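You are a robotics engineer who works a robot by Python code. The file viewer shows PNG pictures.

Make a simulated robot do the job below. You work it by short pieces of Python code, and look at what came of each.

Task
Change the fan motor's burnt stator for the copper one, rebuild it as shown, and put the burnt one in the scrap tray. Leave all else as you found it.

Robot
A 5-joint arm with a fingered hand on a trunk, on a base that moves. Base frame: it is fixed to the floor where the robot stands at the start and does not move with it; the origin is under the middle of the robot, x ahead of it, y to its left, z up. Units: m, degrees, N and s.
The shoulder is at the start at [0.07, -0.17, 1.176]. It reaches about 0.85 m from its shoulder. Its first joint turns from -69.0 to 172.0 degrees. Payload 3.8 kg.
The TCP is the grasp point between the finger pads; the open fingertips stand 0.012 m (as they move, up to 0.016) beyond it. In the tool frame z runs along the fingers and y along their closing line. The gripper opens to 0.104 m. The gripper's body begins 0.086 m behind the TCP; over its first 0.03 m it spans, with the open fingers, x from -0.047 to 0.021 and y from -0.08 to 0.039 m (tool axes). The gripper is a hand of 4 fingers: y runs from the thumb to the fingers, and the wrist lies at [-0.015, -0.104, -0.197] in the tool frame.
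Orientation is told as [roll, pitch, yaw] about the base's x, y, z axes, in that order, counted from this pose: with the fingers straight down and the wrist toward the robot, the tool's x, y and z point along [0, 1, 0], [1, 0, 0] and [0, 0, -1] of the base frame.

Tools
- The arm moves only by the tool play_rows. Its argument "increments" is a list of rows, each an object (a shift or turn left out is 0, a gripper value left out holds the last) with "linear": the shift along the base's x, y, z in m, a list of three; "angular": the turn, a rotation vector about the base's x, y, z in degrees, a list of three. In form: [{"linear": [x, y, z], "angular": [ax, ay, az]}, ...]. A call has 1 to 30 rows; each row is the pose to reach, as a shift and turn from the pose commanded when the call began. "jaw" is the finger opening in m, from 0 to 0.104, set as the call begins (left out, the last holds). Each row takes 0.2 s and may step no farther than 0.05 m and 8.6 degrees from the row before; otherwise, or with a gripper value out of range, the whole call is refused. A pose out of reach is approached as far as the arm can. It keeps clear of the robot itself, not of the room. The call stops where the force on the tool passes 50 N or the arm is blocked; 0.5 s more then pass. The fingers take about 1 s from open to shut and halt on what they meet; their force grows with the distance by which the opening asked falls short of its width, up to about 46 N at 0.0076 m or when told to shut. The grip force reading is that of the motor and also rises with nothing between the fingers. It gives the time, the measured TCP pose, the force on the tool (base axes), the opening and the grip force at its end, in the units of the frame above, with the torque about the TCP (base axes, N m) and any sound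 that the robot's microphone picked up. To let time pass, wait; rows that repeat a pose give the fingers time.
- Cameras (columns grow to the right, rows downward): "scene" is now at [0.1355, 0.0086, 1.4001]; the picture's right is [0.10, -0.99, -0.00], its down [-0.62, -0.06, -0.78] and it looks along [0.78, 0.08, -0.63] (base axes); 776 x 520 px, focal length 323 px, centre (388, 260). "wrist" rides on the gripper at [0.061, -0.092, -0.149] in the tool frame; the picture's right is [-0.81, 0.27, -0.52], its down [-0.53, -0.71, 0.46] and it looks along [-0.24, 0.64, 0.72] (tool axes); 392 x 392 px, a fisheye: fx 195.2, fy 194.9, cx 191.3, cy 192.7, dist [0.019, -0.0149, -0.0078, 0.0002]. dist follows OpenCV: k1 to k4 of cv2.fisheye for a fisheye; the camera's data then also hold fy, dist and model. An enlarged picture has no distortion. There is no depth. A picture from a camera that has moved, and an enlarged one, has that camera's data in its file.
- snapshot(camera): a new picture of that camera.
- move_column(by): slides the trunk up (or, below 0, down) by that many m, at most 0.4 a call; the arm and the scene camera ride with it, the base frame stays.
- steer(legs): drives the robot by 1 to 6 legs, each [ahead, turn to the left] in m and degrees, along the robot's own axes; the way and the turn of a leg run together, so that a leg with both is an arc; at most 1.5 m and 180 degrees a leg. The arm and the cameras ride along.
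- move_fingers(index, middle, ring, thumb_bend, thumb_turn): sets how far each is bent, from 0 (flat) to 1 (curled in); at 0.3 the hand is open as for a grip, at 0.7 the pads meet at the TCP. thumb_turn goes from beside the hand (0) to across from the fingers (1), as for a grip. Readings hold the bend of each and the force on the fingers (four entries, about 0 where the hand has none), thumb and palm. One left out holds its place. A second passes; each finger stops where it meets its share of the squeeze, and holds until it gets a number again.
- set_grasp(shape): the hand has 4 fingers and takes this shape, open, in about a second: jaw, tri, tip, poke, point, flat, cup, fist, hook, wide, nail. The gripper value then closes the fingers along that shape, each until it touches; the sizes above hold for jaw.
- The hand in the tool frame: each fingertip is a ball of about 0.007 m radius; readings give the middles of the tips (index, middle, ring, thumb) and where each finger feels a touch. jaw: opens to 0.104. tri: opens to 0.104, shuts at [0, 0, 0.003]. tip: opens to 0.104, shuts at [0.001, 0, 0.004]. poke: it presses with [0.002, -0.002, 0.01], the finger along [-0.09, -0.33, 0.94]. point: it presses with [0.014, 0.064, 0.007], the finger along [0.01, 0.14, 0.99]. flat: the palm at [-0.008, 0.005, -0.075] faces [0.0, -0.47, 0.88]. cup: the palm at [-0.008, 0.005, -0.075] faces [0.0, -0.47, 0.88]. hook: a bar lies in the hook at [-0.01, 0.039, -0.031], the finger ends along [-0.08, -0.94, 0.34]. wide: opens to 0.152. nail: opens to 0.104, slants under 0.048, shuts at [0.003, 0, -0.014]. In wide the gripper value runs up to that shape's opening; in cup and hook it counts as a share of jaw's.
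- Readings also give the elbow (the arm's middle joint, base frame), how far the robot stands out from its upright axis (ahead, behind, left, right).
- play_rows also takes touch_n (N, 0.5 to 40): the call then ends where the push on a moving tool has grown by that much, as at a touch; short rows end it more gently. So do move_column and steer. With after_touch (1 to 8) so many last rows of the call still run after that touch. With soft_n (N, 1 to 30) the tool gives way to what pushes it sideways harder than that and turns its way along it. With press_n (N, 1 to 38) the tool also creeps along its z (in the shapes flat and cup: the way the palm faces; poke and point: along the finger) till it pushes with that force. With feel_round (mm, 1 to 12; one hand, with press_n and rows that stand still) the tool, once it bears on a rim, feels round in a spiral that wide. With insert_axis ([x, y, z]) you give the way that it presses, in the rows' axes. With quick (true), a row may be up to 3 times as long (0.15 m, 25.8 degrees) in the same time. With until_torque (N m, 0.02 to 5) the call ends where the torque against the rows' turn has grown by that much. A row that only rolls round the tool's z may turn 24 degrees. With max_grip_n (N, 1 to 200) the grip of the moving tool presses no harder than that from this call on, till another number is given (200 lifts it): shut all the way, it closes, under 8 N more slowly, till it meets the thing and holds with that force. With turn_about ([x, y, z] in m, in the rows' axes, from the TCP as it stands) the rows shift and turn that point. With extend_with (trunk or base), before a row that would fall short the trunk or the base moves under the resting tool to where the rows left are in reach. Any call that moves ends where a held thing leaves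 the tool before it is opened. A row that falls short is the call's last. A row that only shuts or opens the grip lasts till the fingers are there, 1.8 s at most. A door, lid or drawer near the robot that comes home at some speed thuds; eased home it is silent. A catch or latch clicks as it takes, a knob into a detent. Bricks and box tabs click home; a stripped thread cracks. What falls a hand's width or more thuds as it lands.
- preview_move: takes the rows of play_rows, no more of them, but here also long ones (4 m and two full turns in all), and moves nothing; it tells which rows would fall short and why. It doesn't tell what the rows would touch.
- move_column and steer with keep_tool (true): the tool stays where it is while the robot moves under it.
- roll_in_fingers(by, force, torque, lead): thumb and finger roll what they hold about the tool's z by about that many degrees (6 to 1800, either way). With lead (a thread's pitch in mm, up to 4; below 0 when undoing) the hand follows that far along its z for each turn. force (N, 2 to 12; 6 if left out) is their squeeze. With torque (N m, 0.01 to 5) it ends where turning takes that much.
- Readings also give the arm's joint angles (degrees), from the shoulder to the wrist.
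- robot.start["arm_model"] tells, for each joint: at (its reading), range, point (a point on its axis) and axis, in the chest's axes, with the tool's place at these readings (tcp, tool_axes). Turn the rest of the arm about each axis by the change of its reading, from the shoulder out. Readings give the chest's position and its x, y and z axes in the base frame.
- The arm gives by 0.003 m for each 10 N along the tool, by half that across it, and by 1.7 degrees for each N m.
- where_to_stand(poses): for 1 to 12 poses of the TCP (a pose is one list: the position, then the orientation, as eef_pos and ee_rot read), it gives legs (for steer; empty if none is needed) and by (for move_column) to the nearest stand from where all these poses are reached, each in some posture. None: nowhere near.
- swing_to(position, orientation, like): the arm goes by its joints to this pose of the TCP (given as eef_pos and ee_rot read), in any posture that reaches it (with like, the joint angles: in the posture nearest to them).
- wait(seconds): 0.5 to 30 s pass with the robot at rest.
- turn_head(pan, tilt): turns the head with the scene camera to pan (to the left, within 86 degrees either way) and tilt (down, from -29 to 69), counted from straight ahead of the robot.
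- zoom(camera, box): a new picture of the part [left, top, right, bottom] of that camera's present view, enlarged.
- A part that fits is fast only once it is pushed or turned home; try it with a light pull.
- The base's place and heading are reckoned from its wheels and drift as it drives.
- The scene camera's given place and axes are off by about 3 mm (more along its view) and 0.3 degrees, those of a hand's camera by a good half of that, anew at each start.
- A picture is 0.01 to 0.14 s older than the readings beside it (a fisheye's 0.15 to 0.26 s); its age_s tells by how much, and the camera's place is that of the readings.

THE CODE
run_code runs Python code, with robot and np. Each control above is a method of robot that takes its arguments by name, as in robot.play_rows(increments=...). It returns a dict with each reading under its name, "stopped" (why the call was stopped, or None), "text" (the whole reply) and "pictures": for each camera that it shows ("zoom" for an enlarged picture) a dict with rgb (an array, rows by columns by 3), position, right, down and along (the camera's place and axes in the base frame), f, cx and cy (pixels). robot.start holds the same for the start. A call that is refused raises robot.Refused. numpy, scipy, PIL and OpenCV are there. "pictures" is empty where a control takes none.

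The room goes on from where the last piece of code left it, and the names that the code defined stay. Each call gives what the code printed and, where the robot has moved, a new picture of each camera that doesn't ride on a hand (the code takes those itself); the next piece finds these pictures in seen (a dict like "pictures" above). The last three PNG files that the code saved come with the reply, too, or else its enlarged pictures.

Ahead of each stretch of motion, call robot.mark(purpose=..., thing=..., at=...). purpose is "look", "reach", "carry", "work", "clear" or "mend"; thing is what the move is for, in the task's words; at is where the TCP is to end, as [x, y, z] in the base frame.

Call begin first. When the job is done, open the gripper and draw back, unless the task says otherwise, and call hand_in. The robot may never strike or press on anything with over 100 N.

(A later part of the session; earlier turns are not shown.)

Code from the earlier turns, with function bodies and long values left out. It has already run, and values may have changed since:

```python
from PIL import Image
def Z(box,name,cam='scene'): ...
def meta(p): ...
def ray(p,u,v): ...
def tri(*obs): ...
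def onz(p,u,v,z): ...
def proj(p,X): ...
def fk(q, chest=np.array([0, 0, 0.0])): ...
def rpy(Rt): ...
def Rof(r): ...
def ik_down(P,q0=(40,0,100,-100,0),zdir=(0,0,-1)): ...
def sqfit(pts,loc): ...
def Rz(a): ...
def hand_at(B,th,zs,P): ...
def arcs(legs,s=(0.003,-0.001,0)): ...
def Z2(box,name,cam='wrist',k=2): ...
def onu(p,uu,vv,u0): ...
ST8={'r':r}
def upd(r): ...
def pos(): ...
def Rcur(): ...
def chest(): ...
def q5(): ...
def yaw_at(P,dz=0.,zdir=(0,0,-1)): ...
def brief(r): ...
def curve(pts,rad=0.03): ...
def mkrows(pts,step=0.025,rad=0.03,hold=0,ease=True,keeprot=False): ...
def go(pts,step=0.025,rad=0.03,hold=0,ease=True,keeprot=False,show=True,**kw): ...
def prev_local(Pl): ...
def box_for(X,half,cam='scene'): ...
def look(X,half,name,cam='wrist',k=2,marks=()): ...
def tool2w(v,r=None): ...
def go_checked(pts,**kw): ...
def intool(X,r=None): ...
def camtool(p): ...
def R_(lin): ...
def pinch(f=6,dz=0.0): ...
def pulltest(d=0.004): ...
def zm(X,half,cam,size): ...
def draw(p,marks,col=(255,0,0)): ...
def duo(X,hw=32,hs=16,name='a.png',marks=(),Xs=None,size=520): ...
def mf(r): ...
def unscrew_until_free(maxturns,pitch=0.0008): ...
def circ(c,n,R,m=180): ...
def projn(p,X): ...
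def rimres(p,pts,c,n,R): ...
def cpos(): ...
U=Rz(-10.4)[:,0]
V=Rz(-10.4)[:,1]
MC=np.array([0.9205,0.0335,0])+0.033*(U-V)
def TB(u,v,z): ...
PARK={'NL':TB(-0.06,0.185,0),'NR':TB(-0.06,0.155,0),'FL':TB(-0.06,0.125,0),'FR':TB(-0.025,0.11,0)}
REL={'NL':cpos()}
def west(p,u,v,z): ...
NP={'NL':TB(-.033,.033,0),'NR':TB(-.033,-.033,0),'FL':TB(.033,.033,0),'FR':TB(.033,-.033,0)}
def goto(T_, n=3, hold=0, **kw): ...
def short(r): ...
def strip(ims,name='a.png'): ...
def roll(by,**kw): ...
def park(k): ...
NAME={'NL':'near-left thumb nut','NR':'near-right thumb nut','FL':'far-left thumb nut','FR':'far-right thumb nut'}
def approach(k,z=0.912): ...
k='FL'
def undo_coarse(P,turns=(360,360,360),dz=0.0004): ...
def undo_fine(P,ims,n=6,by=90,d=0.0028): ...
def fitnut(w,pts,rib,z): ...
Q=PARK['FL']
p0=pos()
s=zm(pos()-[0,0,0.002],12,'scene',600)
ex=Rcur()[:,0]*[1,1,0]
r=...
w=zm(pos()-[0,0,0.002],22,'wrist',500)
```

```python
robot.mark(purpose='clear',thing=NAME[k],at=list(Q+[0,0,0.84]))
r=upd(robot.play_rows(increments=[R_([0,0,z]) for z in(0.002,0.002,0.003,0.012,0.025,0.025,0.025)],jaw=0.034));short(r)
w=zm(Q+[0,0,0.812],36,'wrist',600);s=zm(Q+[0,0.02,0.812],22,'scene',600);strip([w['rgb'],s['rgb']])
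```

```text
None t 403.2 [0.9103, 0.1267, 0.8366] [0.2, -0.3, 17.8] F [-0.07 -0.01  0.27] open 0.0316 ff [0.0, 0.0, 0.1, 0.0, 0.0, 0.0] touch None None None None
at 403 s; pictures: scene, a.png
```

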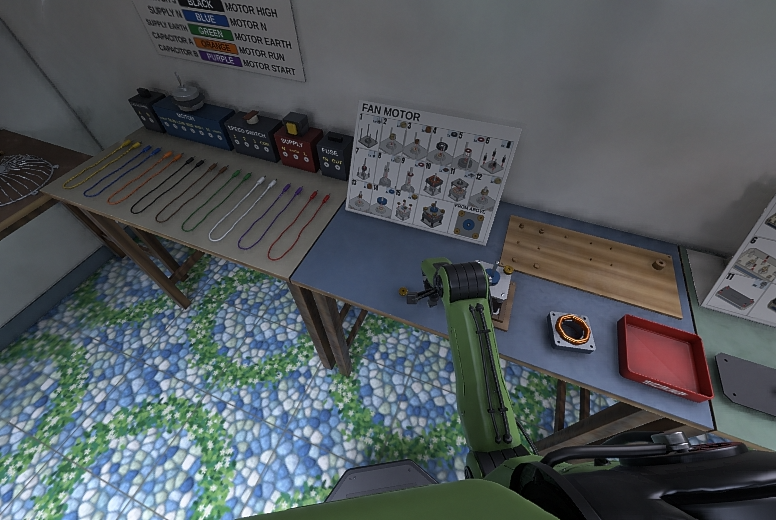

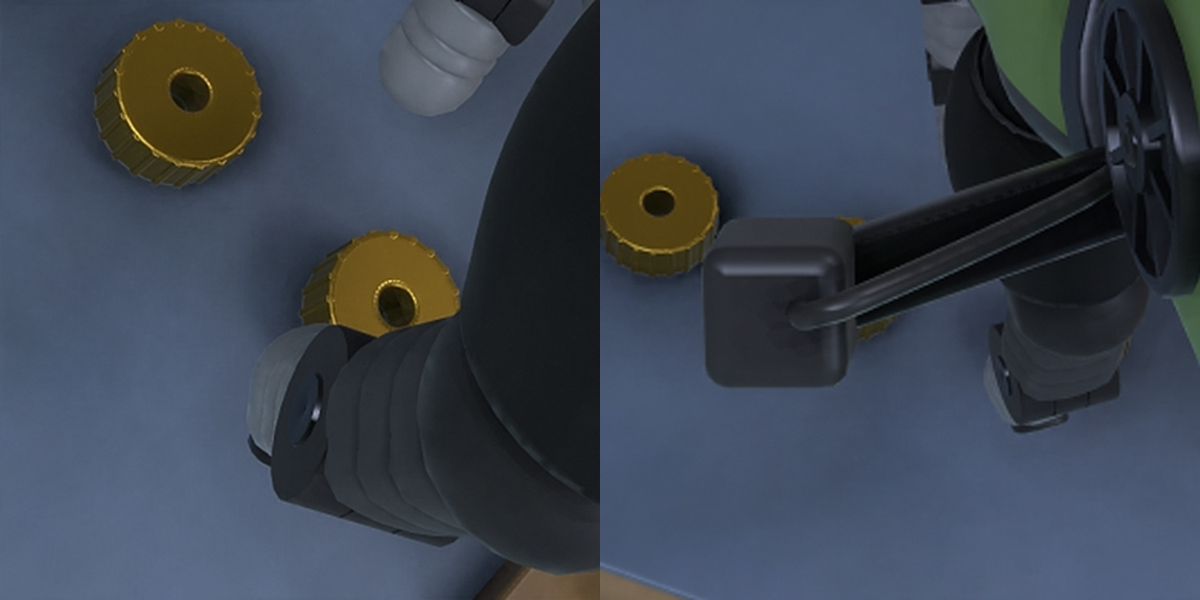

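```python
REL['FL']=west(w,396,303,0.8125);print(REL['FL'],west(w,190,89,0.8125),REL['NR'])
PARK['FR']=TB(-0.01,0.128,0)
NP['FR']=TB(.033,-.033,0)+[0.0008,0.0013,0]
w,s=approach('FR');print(camtool(w))
```

```text
[0.9182 0.1119 0.8125] [0.9183 0.1531 0.8125] [0.9157 0.154  0.813 ]
None t 406.8 [0.9754, -0.0429, 0.9116] [-0.2, -0.1, -23.0] F [-0.07  0.2   0.08] open 0.0314 ff [0.1, 0.1, 0.0, 0.0, 0.1, 0.0] touch None None None None
(array([ 0.9762, -0.044 ,  0.9127]), array([ -0.1998,  -0.1785, -22.8833]))
at 407 s; pictures: scene, a.png
```

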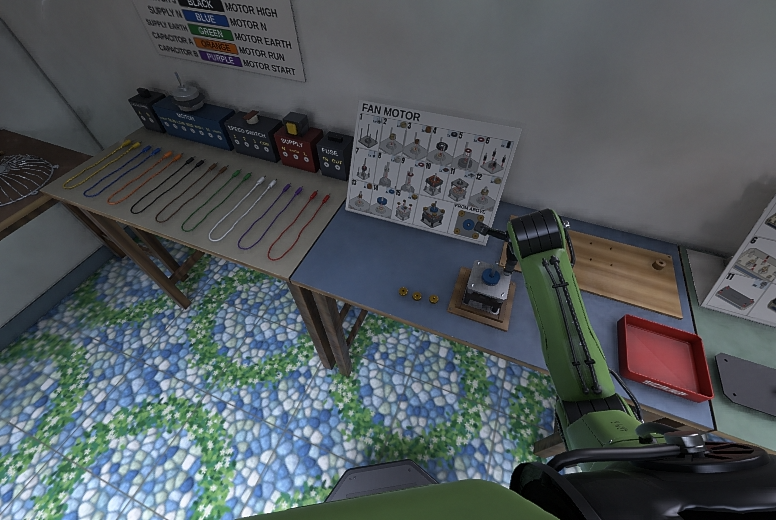

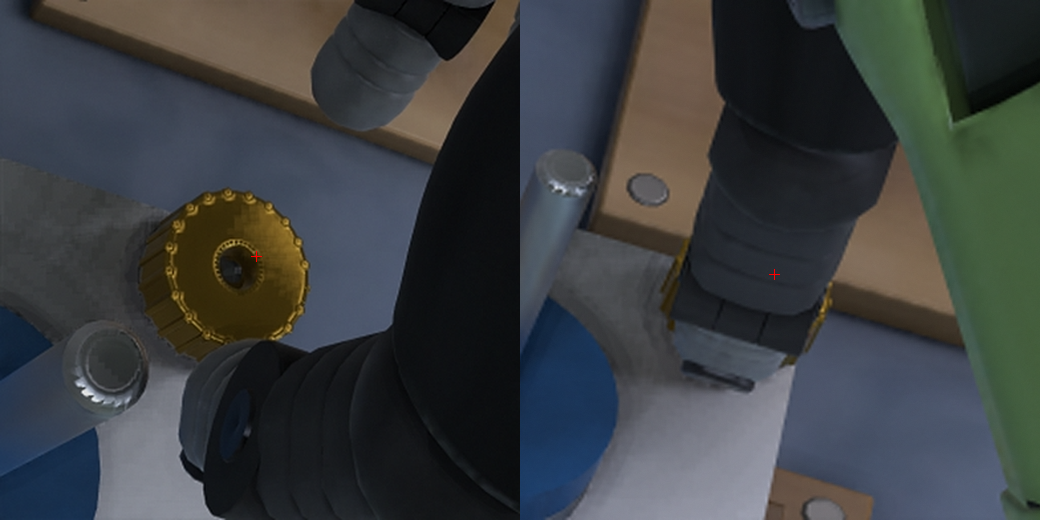

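```python
k='FR';P=west(w,239,264,0.894)*[1,1,0];print(P,NP[k]);NP[k]=P
r=goto(P+[0,0,0.8935],n=4,hold=1,jaw=0.029);short(r);print(cpos())
robot.mark(purpose='work',thing=NAME[k],at=list(P+[0,0,0.894]))
r=pinch(6);short(r)
w=zm(P+[0,0,0.894],22,'wrist',400);strip([w['rgb']])
```

```text
[ 0.9751 -0.0409  0.    ] [ 0.9743 -0.042   0.    ]
None t 408.0 [0.9748, -0.0399, 0.8939] [0.1, 0.0, -21.3] F [0.1 0.4 0.1] open 0.0298 ff [0.1, 0.1, 0.0, 0.0, 0.1, 0.0] touch None None None None
[ 0.9748 -0.0406  0.8939]
None t 409.7 [0.9735, -0.0401, 0.8927] [0.0, 0.0, -21.4] F [ 0.88 -0.15  0.03] open 0.0172 ff [6.4, 0.0, 0.0, 0.0, 4.6, 0.0] touch [[0.0011, 0.0115, 0.004], None, None, [-0.0001, -0.0082, 0.0029]] None None None
at 410 s; pictures: scene, a.png
```

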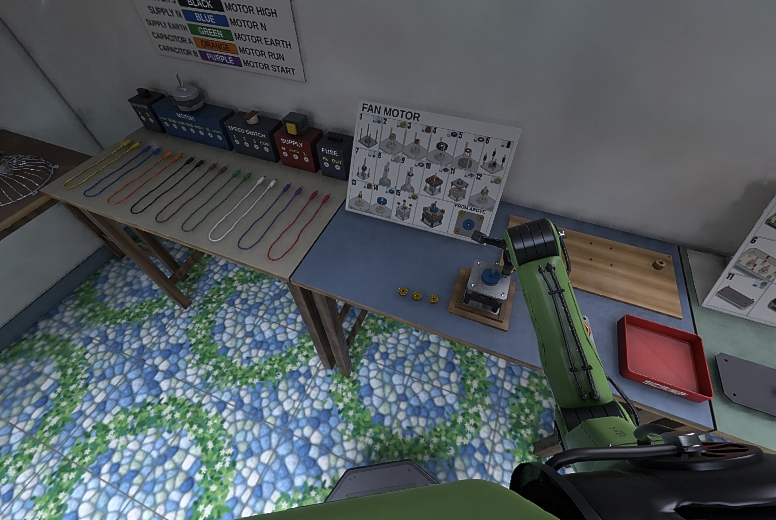

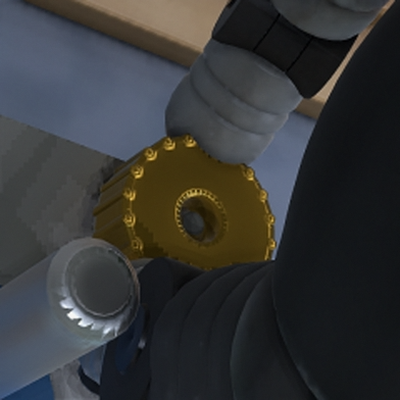

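```python
upd(robot.play_rows(increments=[R_(Rcur()@[0.0003,0.0011,0])]))
ims=undo_coarse(P,dz=0.0002);free=undo_fine(P,ims,n=5);print(free);short(ST8['r']);strip(ims)
```

```text
roll None -358.0 12 [0.975, -0.0395, 0.8927] [0.4, 0.0, 0.3] 0.0261 []
roll None -359.0 11 [0.9745, -0.039, 0.8935] [-0.2, 0.5, 0.1] 0.0257 []
roll None -358.0 11 [0.9739, -0.0406, 0.8933] [0.4, 0.2, -0.2] 0.0227 []
  pull [ 1.71  0.83 -1.98] [0.9759, -0.0387, 0.8968] 0.0147 [6.4, 0.0, 0.1, 0.0, 4.6, 0.1] [[-0.0016, 0.011, 0.0042], None, None, [-0.0011, -0.0091, 0.0031]]
roll None -88.0 5 [0.9745, -0.0406, 0.8942] [0.5, 0.0, 0.3] 0.025 []
  pull [ 0.44 -0.9  -2.85] [0.9756, -0.0413, 0.895] 0.0121 [6.2, 0.1, 0.0, 0.1, 5.6, 0.1] [[0.0009, 0.0097, 0.0054], None, None, [-0.0004, -0.0103, 0.0025]]
roll None -89.0 4 [0.9755, -0.0397, 0.8949] [0.5, -0.3, 0.0] 0.0206 []
  pull [ 0.94  1.39 -0.42] [0.9758, -0.0402, 0.8945] 0.0155 [5.6, 0.0, 0.1, 0.1, 4.6, 0.0] [[-0.001, 0.0094, 0.0044], None, None, [-0.0007, -0.0101, 0.0028]]
True
None t 514.8 [0.9758, -0.0402, 0.8945] [0.0, -0.1, -21.4] F [ 0.94  1.39 -0.42] open 0.0155 ff [5.6, 0.0, 0.1, 0.1, 4.6, 0.0] touch [[-0.001, 0.0094, 0.0044], None, None, [-0.0007, -0.0101, 0.0028]] None None None
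at 515 s; pictures: scene, a.png
```

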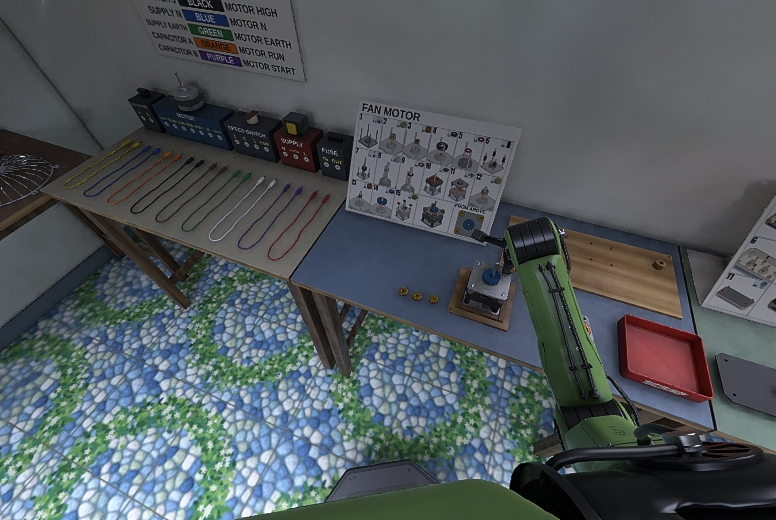

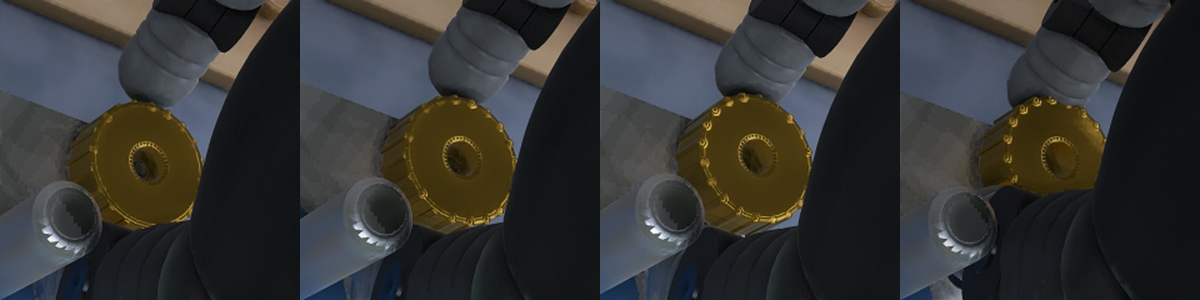

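```python
r=upd(robot.play_rows(increments=[R_([0.0004,0.0008,z]) for z in(0.001,0.0025,0.004,0.004,0.004)]));short(r)
ims=[zm(pos(),22,'wrist',300)['rgb']]
if mf(r)[2]>-1.2:
    r=upd(robot.play_rows(increments=[R_([0,0,z]) for z in(0.003,0.007,0.012,0.012,0.012)]));short(r)
    ims.append(zm(pos(),22,'wrist',300)['rgb'])
strip(ims)
```

```text
None t 515.9 [0.9767, -0.0407, 0.8999] [0.0, -0.1, -21.4] F [-0.07 -0.1   0.16] open 0.0155 ff [4.6, 0.0, 0.0, 0.1, 4.6, 0.0] touch [[-0.0009, 0.0082, 0.0042], None, None, [-0.002, -0.0099, 0.0033]] None None None
None t 517.6 [0.9752, -0.0378, 0.9126] [-0.2, -0.2, -21.5] F [-0.02  0.02 -0.51] open 0.0155 ff [4.5, 0.0, 0.0, 0.0, 4.5, 0.0] touch [[-0.0004, 0.0074, 0.0041], None, None, [-0.0014, -0.0098, 0.0032]] None None None
at 518 s; pictures: scene, a.png
```

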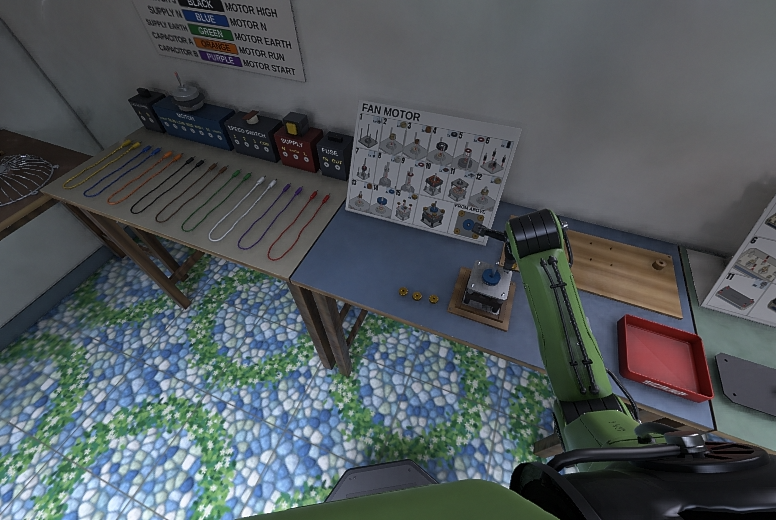

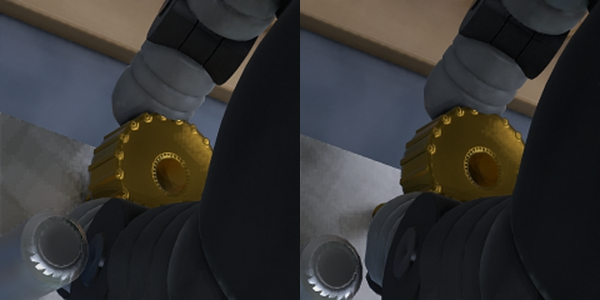

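```python
def park(k):
    Q=PARK[k];p0=pos()
    robot.mark(purpose='carry',thing=NAME[k],at=list(Q+[0,0,0.813]))
    r=go_checked([[p0[0],p0[1],0.97],Q+[0,0,0.97],Q+[0,0,0.822]],step=0.032,rad=0.03,show=False)
    r=upd(robot.play_rows(increments=[R_([0,0,-0.003*i]) for i in range(1,6)],touch_n=1.8));short(r)
    robot.mark(purpose='clear',thing=NAME[k],at=list(Q+[0,0,0.84]))
    r=upd(robot.play_rows(increments=[R_([0,0,0])]*3,jaw=0.034));REL[k]=cpos()
    return zm(pos()-[0,0,0.002],30,'wrist',420)
w=park('FR')
S21=zm(TB(0,0,0.885),26,'scene',840)
im=np.zeros((840,1260,3),np.uint8);im[:,:840]=S21['rgb'];im[:420,840:]=w['rgb'];Image.fromarray(im).save('a.png');print(REL)
```

```text
stopped in row 5: the force on the tool changed by as much as was asked; the commanded pose now lies on the row's line, as far along as the tool got t 522.3 [0.9608, 0.1203, 0.8131] [-0.2, 0.3, 14.7] F [-0.4  0.8  0.6] open 0.0153 ff [5.5, 0.0, 0.1, 0.0, 5.0, 0.0] touch [[-0.0014, 0.009, 0.005], None, None, [-0.002, -0.0102, 0.0027]] None None None
{'NL': array([0.923 , 0.1853, 0.813 ]), 'NR': array([0.9157, 0.154 , 0.813 ]), 'FL': array([0.9182, 0.1119, 0.8125]), 'FR': array([0.961 , 0.1201, 0.8132])}
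at 524 s; pictures: scene, a.png
```

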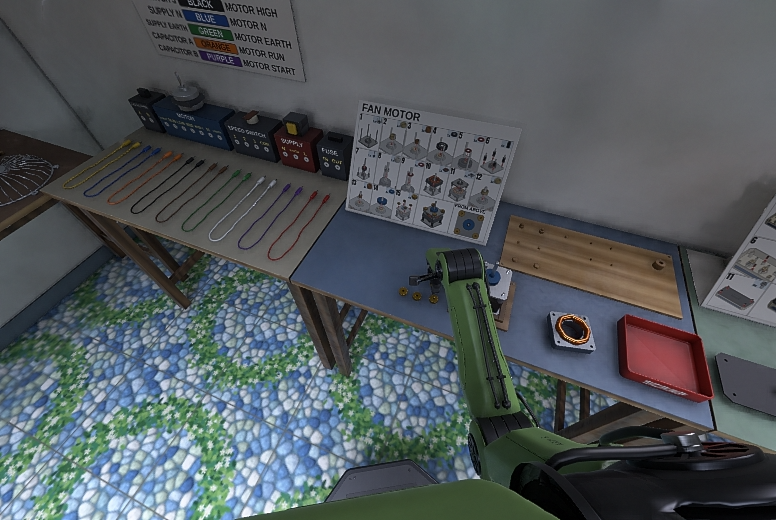

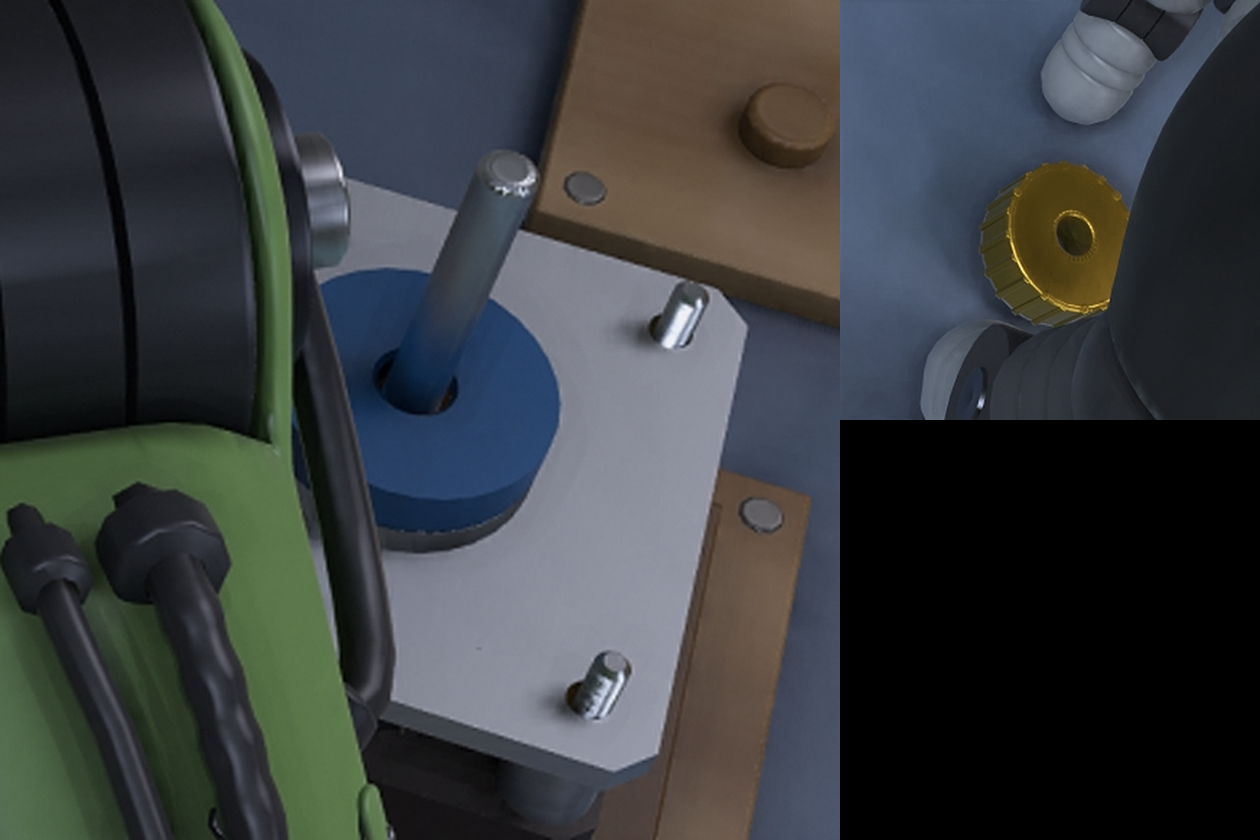

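```python
MC=MC+[0.001,0.0012,0]
for dz in (0,0.02,0.04,0.06): print(dz,[round(yaw_at(MC+[0,0,z],dz)[0][2],1) for z in(0.86,0.88,0.92)],yaw_at(MC+[0,0,0.86],dz)[1].round(0))
robot.mark(purpose='reach',thing='top plate',at=list(MC+[0,0,0.881]))
r=upd(robot.move_column(by=0.04))
p0=pos()
r=go_checked([[p0[0],p0[1],0.96],TB(0,0.06,0.975)],step=0.032,rad=0.03,show=False)
r=upd(robot.set_grasp(shape='jaw'))
G=TB(0,0.004,0)
r=go_checked([G+[0,0,0.975],G+[0,0,0.915]],step=0.025,rad=0.025,hold=2)
w,s=duo(TB(0,0,0.885),hw=62,hs=28,size=700,marks=[TB(a*.033,b*.033,0.8905) for a in(1,-1) for b in(1,-1)]);print(camtool(w))
```

```text
0 [np.float64(-10.5), np.float64(-11.7), np.float64(-13.9)] [  7.  19. 111. -86.  33.]
0.02 [np.float64(-9.3), np.float64(-10.5), np.float64(-12.8)] [  5.  19. 109. -82.  32.]
0.04 [np.float64(-8.1), np.float64(-9.3), np.float64(-11.7)] [  4.  18. 106. -77.  32.]
0.06 [np.float64(-6.9), np.float64(-8.1), np.float64(-10.5)] [  3.  18. 103. -73.  31.]
{'stopped': None, 't': 530.1, 'eef_pos': [0.9496, 0.0026, 0.915], 'ee_rot': [0.2, 0.3, -10.2], 'force': [0.0, 0.1, 0.1], 'wrist_torque': [0.01, 0.01, 0.0], 'opening': 0.1037, 'grasp_force': 0.1, 'finger forces': [0.1, 0.0, 0.1, 0.0, 0.0, 0.1], 'fingertips': [[0.0058, 0.0579, 0.0028], [-0.0105, 0.0583, 0.0038], [-0.0276, 0.0584, 0.0003], [0.0003, -0.0599, 0.0025]], 'joint angles': [8.3, 18.8, 0.0, 112.7, 0.0, -89.2, 32.4], 'chest position': [0.3794, 0.1096, 1.3102]}
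  > mean force: [0.05, 0.06, -0.1]
  > joints allow a turn about the tool's z of: [0.0, 0.0]
(array([0.9508, 0.0016, 0.9172]), array([  0.1716,   0.1446, -10.1645]))
at 530 s; pictures: scene, a.png
```

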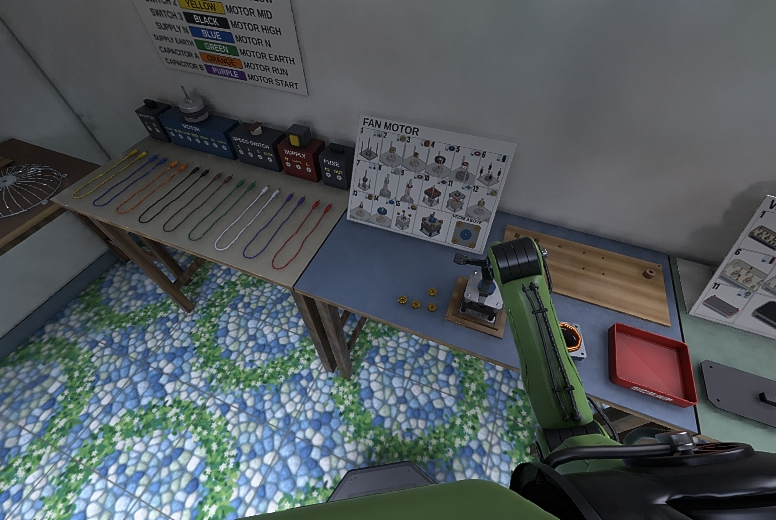

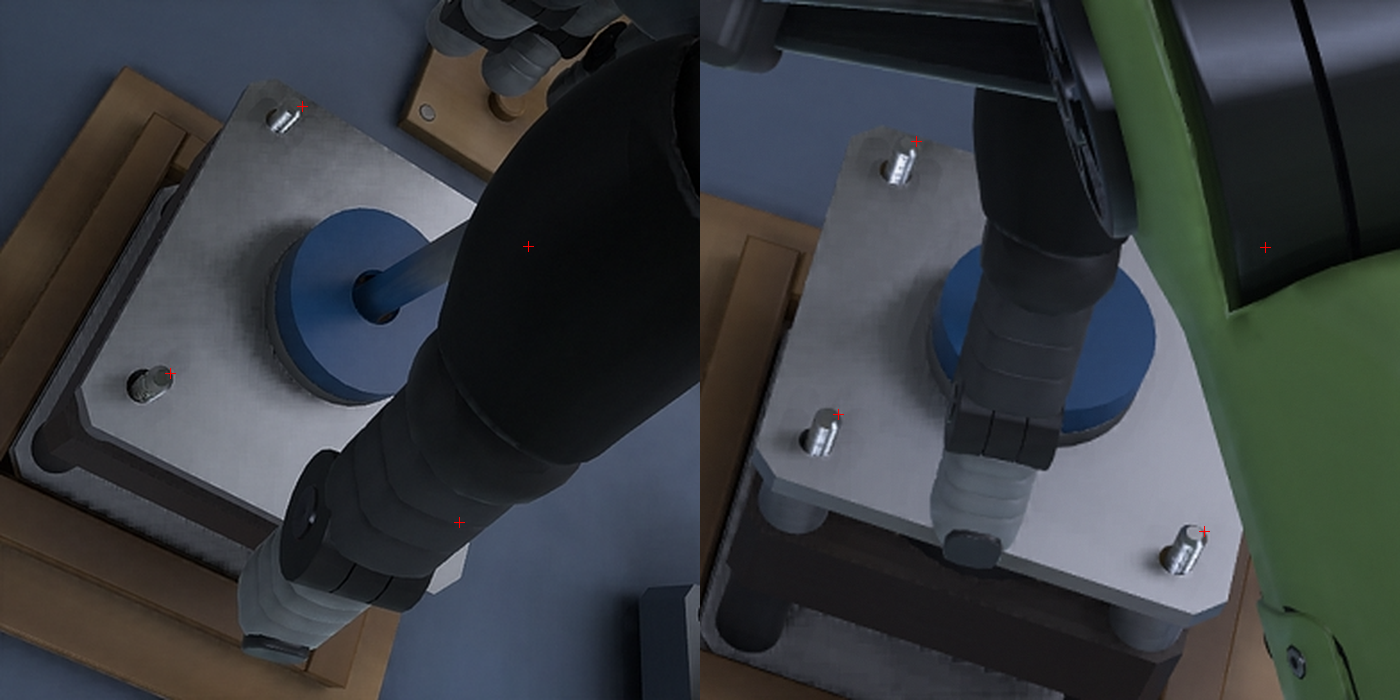

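```python
print(west(w,162,377,0.8905),west(w,293,110,0.8905),sqfit([west(w,162,377,0.8905),west(w,293,110,0.8905)],[(-1,1),(1,1)]))
print(sqfit([onz(s,828,416,0.8905),onz(s,908,145,0.8905),onz(s,1194,533,0.8905)],[(-1,1),(1,1),(-1,-1)]),cpos(),MC)
r=upd(robot.move_column(by=-0.035,touch_n=3));short(r);print(cpos())
r=upd(robot.play_rows(increments=[R_([0,0,0])]*3,jaw=0.0,max_grip_n=12));brief(r)
w,s=duo(TB(0,0,0.88),hw=62,hs=28,size=700);print(camtool(w));WPG,SPG=w,s;RPG=r
```

```text
[0.9227 0.035  0.8905] [0.987  0.0237 0.8905] (array([ 0.9492, -0.0028]), np.float64(-10.031649119268431), np.float64(0.03263408231432019), array([0., 0.]))
(array([ 0.9471, -0.0021]), np.float64(-10.459150898140848), np.float64(0.03285437101426366), array([0.2257, 0.1596, 0.1596])) [0.9502 0.0021 0.9157] [ 0.948  -0.0037  0.    ]
None t 532.8 [0.9496, 0.0024, 0.8807] [0.1, 0.3, -10.2] F [0.5 0.1 0.3] open 0.1037 ff [0.0, 0.1, 0.0, 0.1, 0.1, 0.1] touch None None None None
[0.9503 0.0013 0.8809]
{'stopped': None, 't': 534.5, 'eef_pos': [0.9492, 0.0023, 0.8812], 'ee_rot': [0.1, 0.2, -10.2], 'force': [-1.5, 0.1, 0.7], 'wrist_torque': [-0.01, -0.06, 0.02], 'opening': 0.0782, 'grasp_force': 12.1, 'finger forces': [4.6, 2.7, 1.5, 0.1, 9.7, 0.1], 'fingertips': [[0.006, 0.044, 0.0041], [-0.0115, 0.043, 0.004], [-0.0268, 0.0426, 0.0008], [0.0002, -0.0456, 0.0041]], 'joint angles': [8.4, 18.8, 0.0, 112.7, 0.0, -89.1, 32.4], 'chest position': [0.3791, 0.1093, 1.2753]}
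  > mean force: [0.16, 0.02, 0.21]
  > touch: [[0.0065, 0.0423, 0.0039], [-0.0109, 0.0419, 0.0043], [-0.0272, 0.0423, 0.0017], [0.0005, -0.0437, 0.0033]]
  > joints allow a turn about the tool's z of: [0.0, 0.0]
(array([0.9507, 0.0002, 0.8824]), array([  0.1599,   0.0299, -10.1426]))
at 534 s; pictures: scene, a.png
```

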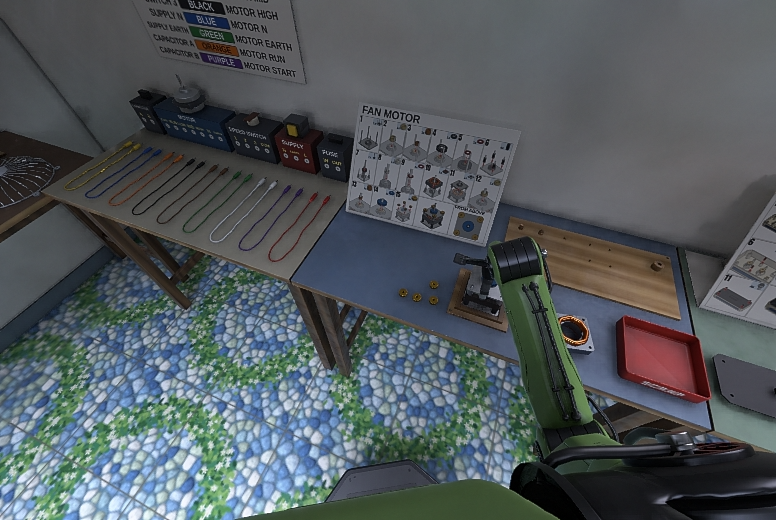

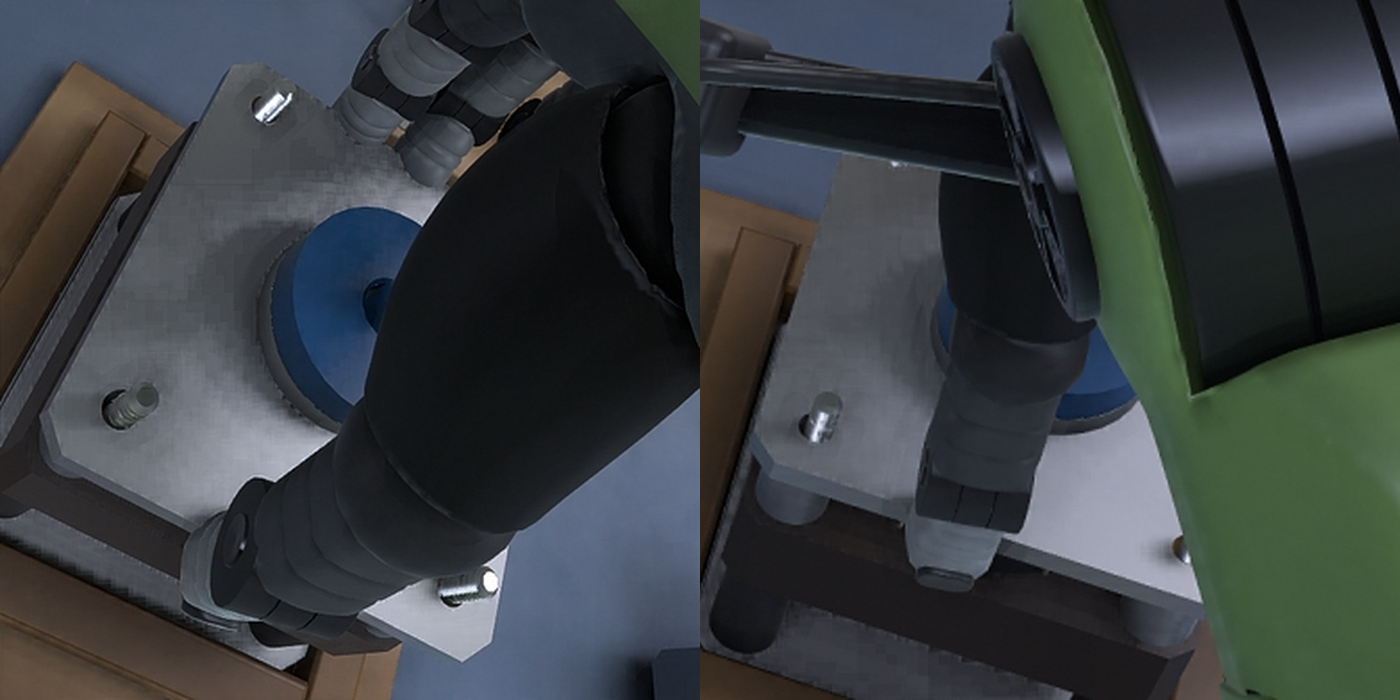

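```python
robot.mark(purpose='carry',thing='top plate',at=list(TB(0.05,0.195,0.822)))
r=upd(robot.move_column(by=0.04,touch_n=6));short(r);print(r['wrist_torque'])
w,s=duo(TB(0,0,0.90),hw=62,hs=30,size=600);print(camtool(w))
```

```text
None t 537.5 [0.9497, 0.0024, 0.9207] [0.2, 0.3, -10.3] F [ 1.1 -0.3 -1.3] open 0.0765 ff [6.0, 4.3, 1.4, 0.0, 11.5, 0.0] touch [[0.0065, 0.043, 0.004], [-0.0106, 0.0415, 0.0041], [-0.0299, 0.0414, 0.006], [0.0014, -0.0439, 0.0033]] None None None
[0.02, 0.03, 0.0]
(array([0.9506, 0.0017, 0.922 ]), array([  0.1885,   0.1462, -10.2171]))
at 537 s; pictures: scene, a.png
```

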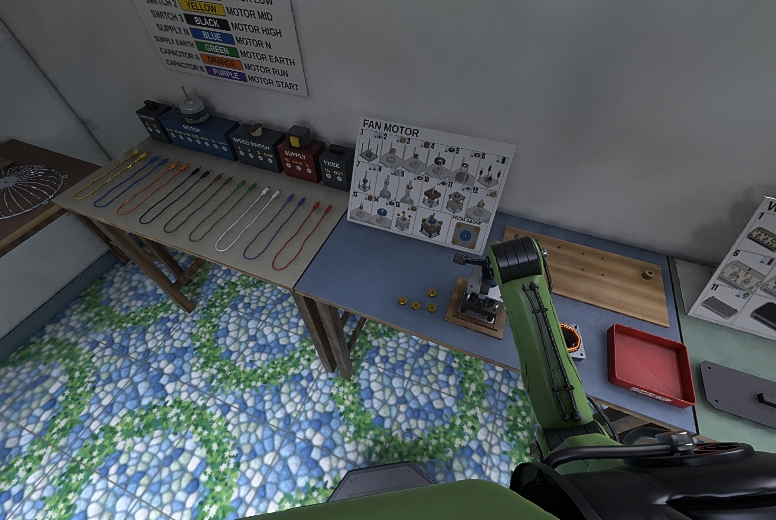

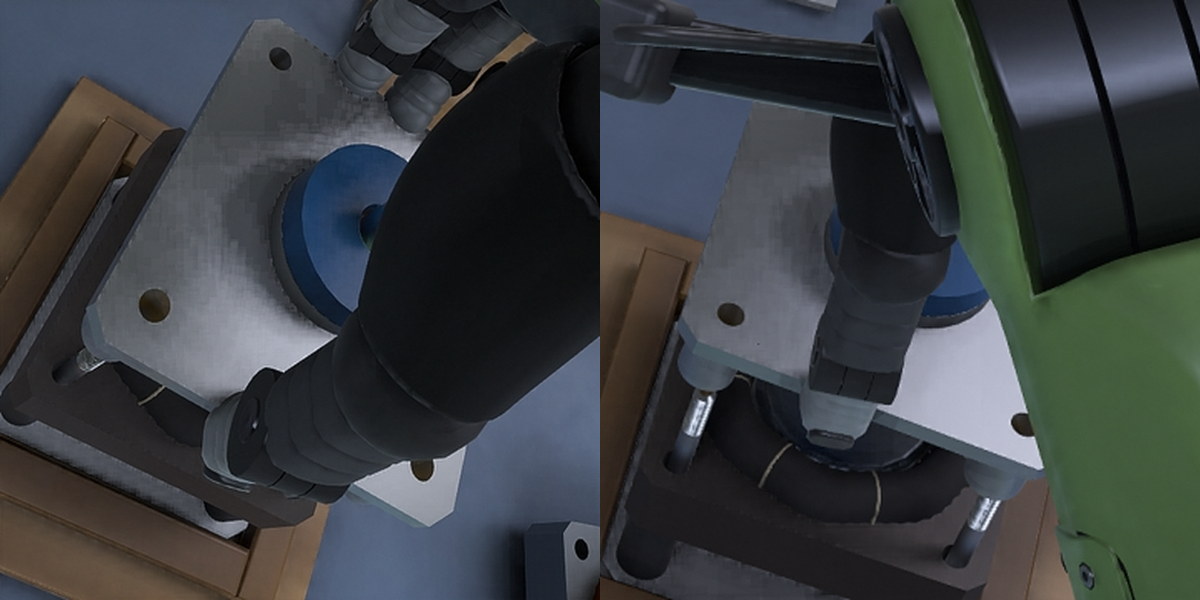

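```python
r=upd(robot.move_column(by=0.06,touch_n=6));short(r)
assert not r['stopped']
QP=TB(0.05,0.195,0)
print(yaw_at(QP+[0,0,0.98]),yaw_at(QP+[0,0,0.822],-0.12))
w0,s0=duo(TB(0,0,0.92),hw=62,hs=34,size=600,name='b.png')
r=go_checked([QP+[0,0,0.98],QP+[0,0,0.96]],step=0.028,rad=0.03,hold=1,show=False);short(r)
S22=zm(TB(0,0,0.885),26,'scene',900);strip([S22['rgb']])
```

```text
None t 541.7 [0.9509, 0.004, 0.9788] [0.2, 0.3, -10.3] F [-0.3  0.4 -1.3] open 0.0763 ff [6.2, 4.5, 1.8, 0.0, 12.1, 0.0] touch [[0.0059, 0.0412, 0.0035], [-0.0107, 0.0416, 0.0039], [-0.0294, 0.0409, 0.0063], [0.0001, -0.0446, 0.0038]] None None None
(array([-0.0003,  0.0005, 20.0421]), array([ 29.4359,  -0.3833,  83.8072, -76.2394,  -0.5779]), np.float64(1.1999998491647364e-06)) (array([-0.0003,  0.0005, 20.0127]), array([ 27.8045,  -0.367 ,  78.6782, -69.4789,  -0.5627]), np.float64(1.1999998503347324e-06))
None t 544.1 [1.0298, 0.1771, 0.9603] [0.0, 0.1, 20.0] F [-0.5 -0.7 -0.8] open 0.0763 ff [6.3, 4.4, 1.7, 0.0, 12.1, 0.0] touch [[0.006, 0.0422, 0.0037], [-0.0107, 0.0421, 0.0042], [-0.0315, 0.0426, 0.0072], [0.0011, -0.0438, 0.002]] None None None
at 544 s; pictures: scene, b.png, a.png
```

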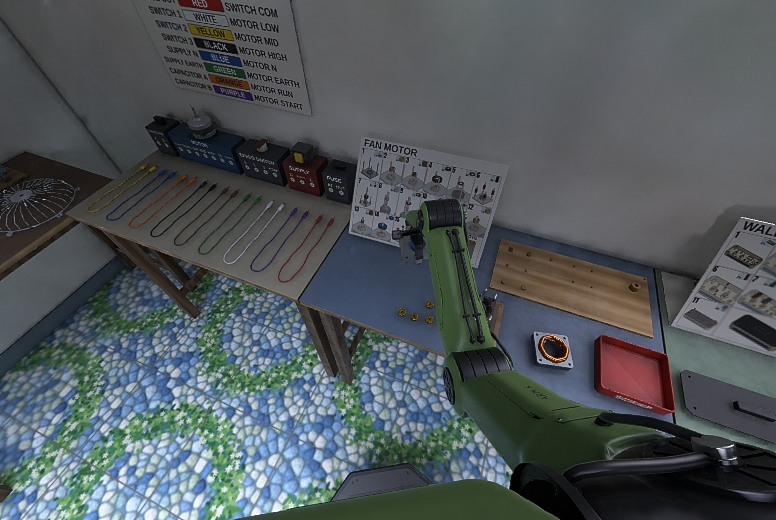

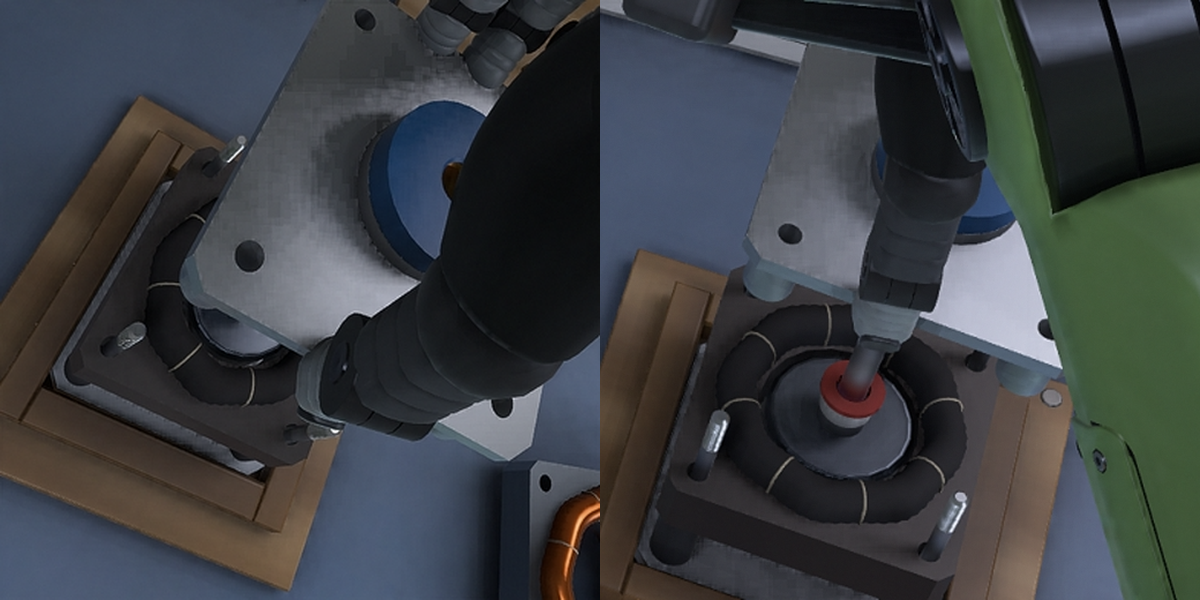

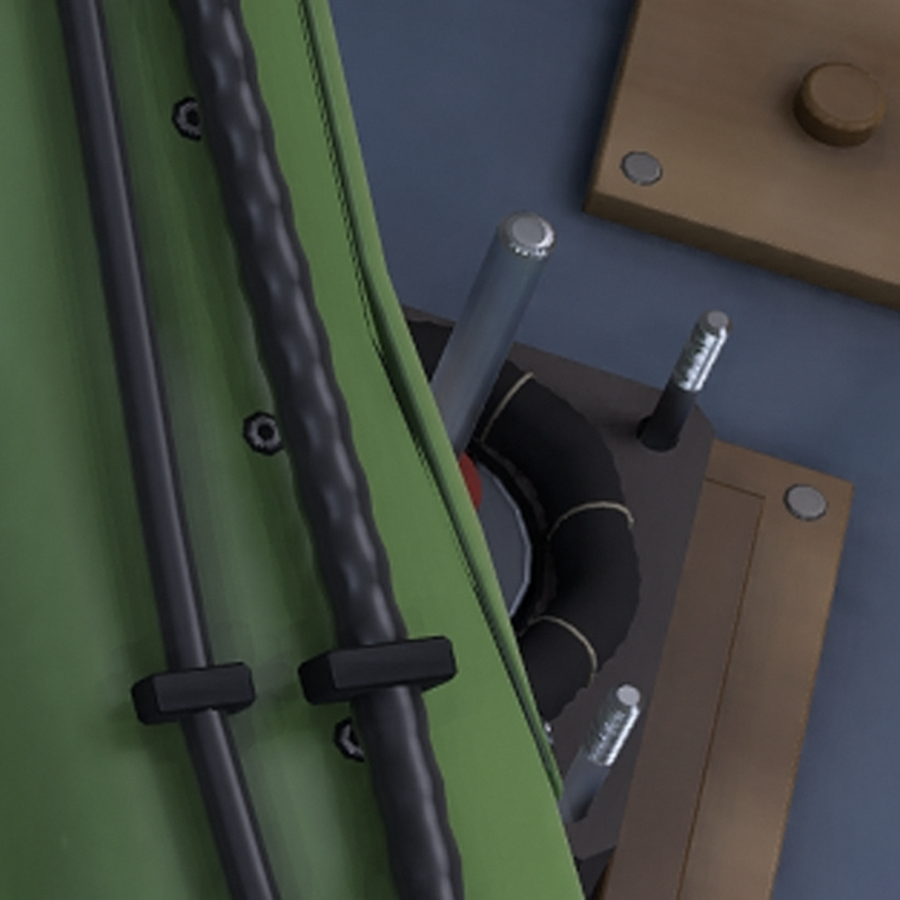

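```python
Sx=seen['scene'];print([((onz(Sx,*uv,0.8)-MC)@U,(onz(Sx,*uv,0.8)-MC)@V) for uv in((350,232),(478,266))])
r=upd(robot.move_column(by=-0.125));short(r)
r=upd(robot.play_rows(increments=[R_([0,0,-0.003*i]) for i in range(1,8)],touch_n=2.5));short(r)
w,s=duo(pos()-[0,0,0.005],hw=62,hs=30,size=500)
```

```text
[(np.float64(0.15995233035654452), np.float64(0.4462369806612383)), (np.float64(0.17731254711477684), np.float64(0.026548005717213722))]
None t 546.1 [1.0295, 0.1781, 0.8366] [-0.1, 0.1, 19.9] F [ 0.3  0.1 -1.2] open 0.0763 ff [6.3, 4.4, 1.6, 0.0, 12.1, 0.0] touch [[0.0063, 0.0412, 0.0036], [-0.011, 0.0417, 0.0042], [-0.0305, 0.0413, 0.0071], [-0.0002, -0.0434, 0.0023]] None None None
stopped in row 6: the force on the tool changed by as much as was asked; the commanded pose now lies on the row's line, as far along as the tool got t 547.8 [1.0329, 0.1768, 0.8253] [-0.2, -0.1, 19.9] F [0.  0.7 0. ] open 0.0768 ff [6.3, 3.8, 3.6, 0.1, 11.1, 0.0] touch [[0.0071, 0.0418, 0.0047], [-0.011, 0.0419, 0.0043], [-0.0292, 0.0415, 0.0052], [0.0008, -0.0439, 0.0036]] None None None
at 548 s; pictures: scene, a.png
```

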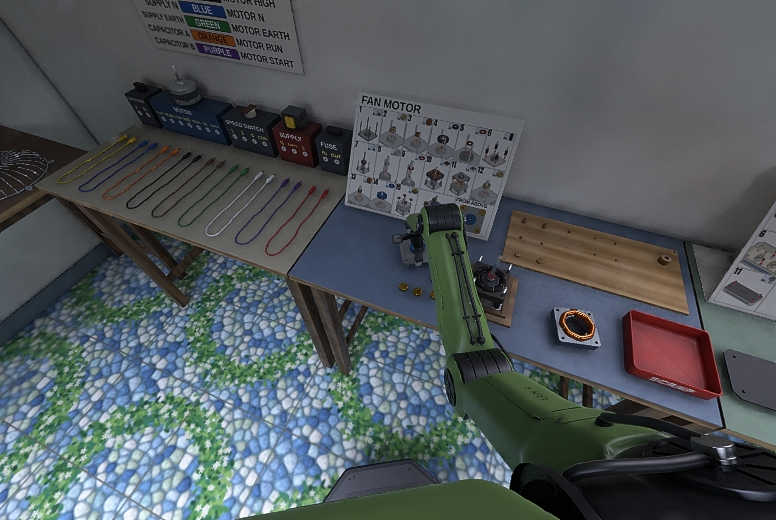

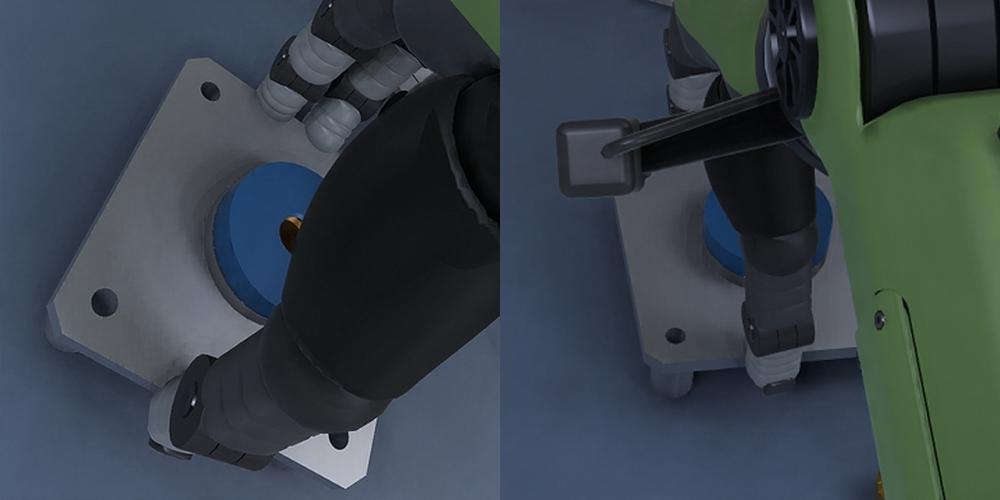

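```python
robot.mark(purpose='clear',thing='top plate',at=list(QP+[0,0,0.9]))
r=upd(robot.play_rows(increments=[R_([0,0,0])]*3,jaw=0.104));short(r)
REL['plate']=cpos();REL['plate_r']=r;WPR=zm(pos()-[0,0,0.005],62,'wrist',500)
r=upd(robot.move_column(by=0.065))
MC=np.array([0.9492,-0.0028,0])
G=TB(0.007,0.004,0)
robot.mark(purpose='reach',thing='burnt stator',at=list(G+[0,0,0.86]))
p0=pos()
r=go_checked([[p0[0],p0[1],0.975],G+[0,0,0.975],G+[0,0,0.905]],step=0.032,rad=0.03,hold=2,show=False);short(r);print(r['chest position'],cpos(),G)
w,s=duo(TB(0,0,0.875),hw=62,hs=30,size=600,marks=[TB(a*.033,b*.033,0.8905) for a in(1,-1) for b in(1,-1)]);print(camtool(w))
```

```text
None t 549.8 [1.0309, 0.1774, 0.8253] [-0.1, 0.0, 19.9] F [ 0.   -0.11 -0.07] open 0.101 ff [0.0, 0.0, 0.0, 0.1, 0.0, 0.1] touch None None None None
None t 554.5 [0.9555, -0.001, 0.9058] [-0.2, 0.1, -9.8] F [ 0.1  -0.41  0.29] open 0.101 ff [0.1, 0.1, 0.0, 0.0, 0.0, 0.0] touch None None None None
[0.3797, 0.1102, 1.3162] [ 0.956  -0.0007  0.9059] [ 0.9568 -0.0001  0.    ]
(array([ 0.9565, -0.0005,  0.9068]), array([-0.1315,  0.0508, -9.6697]))
at 555 s; pictures: scene, a.png
```

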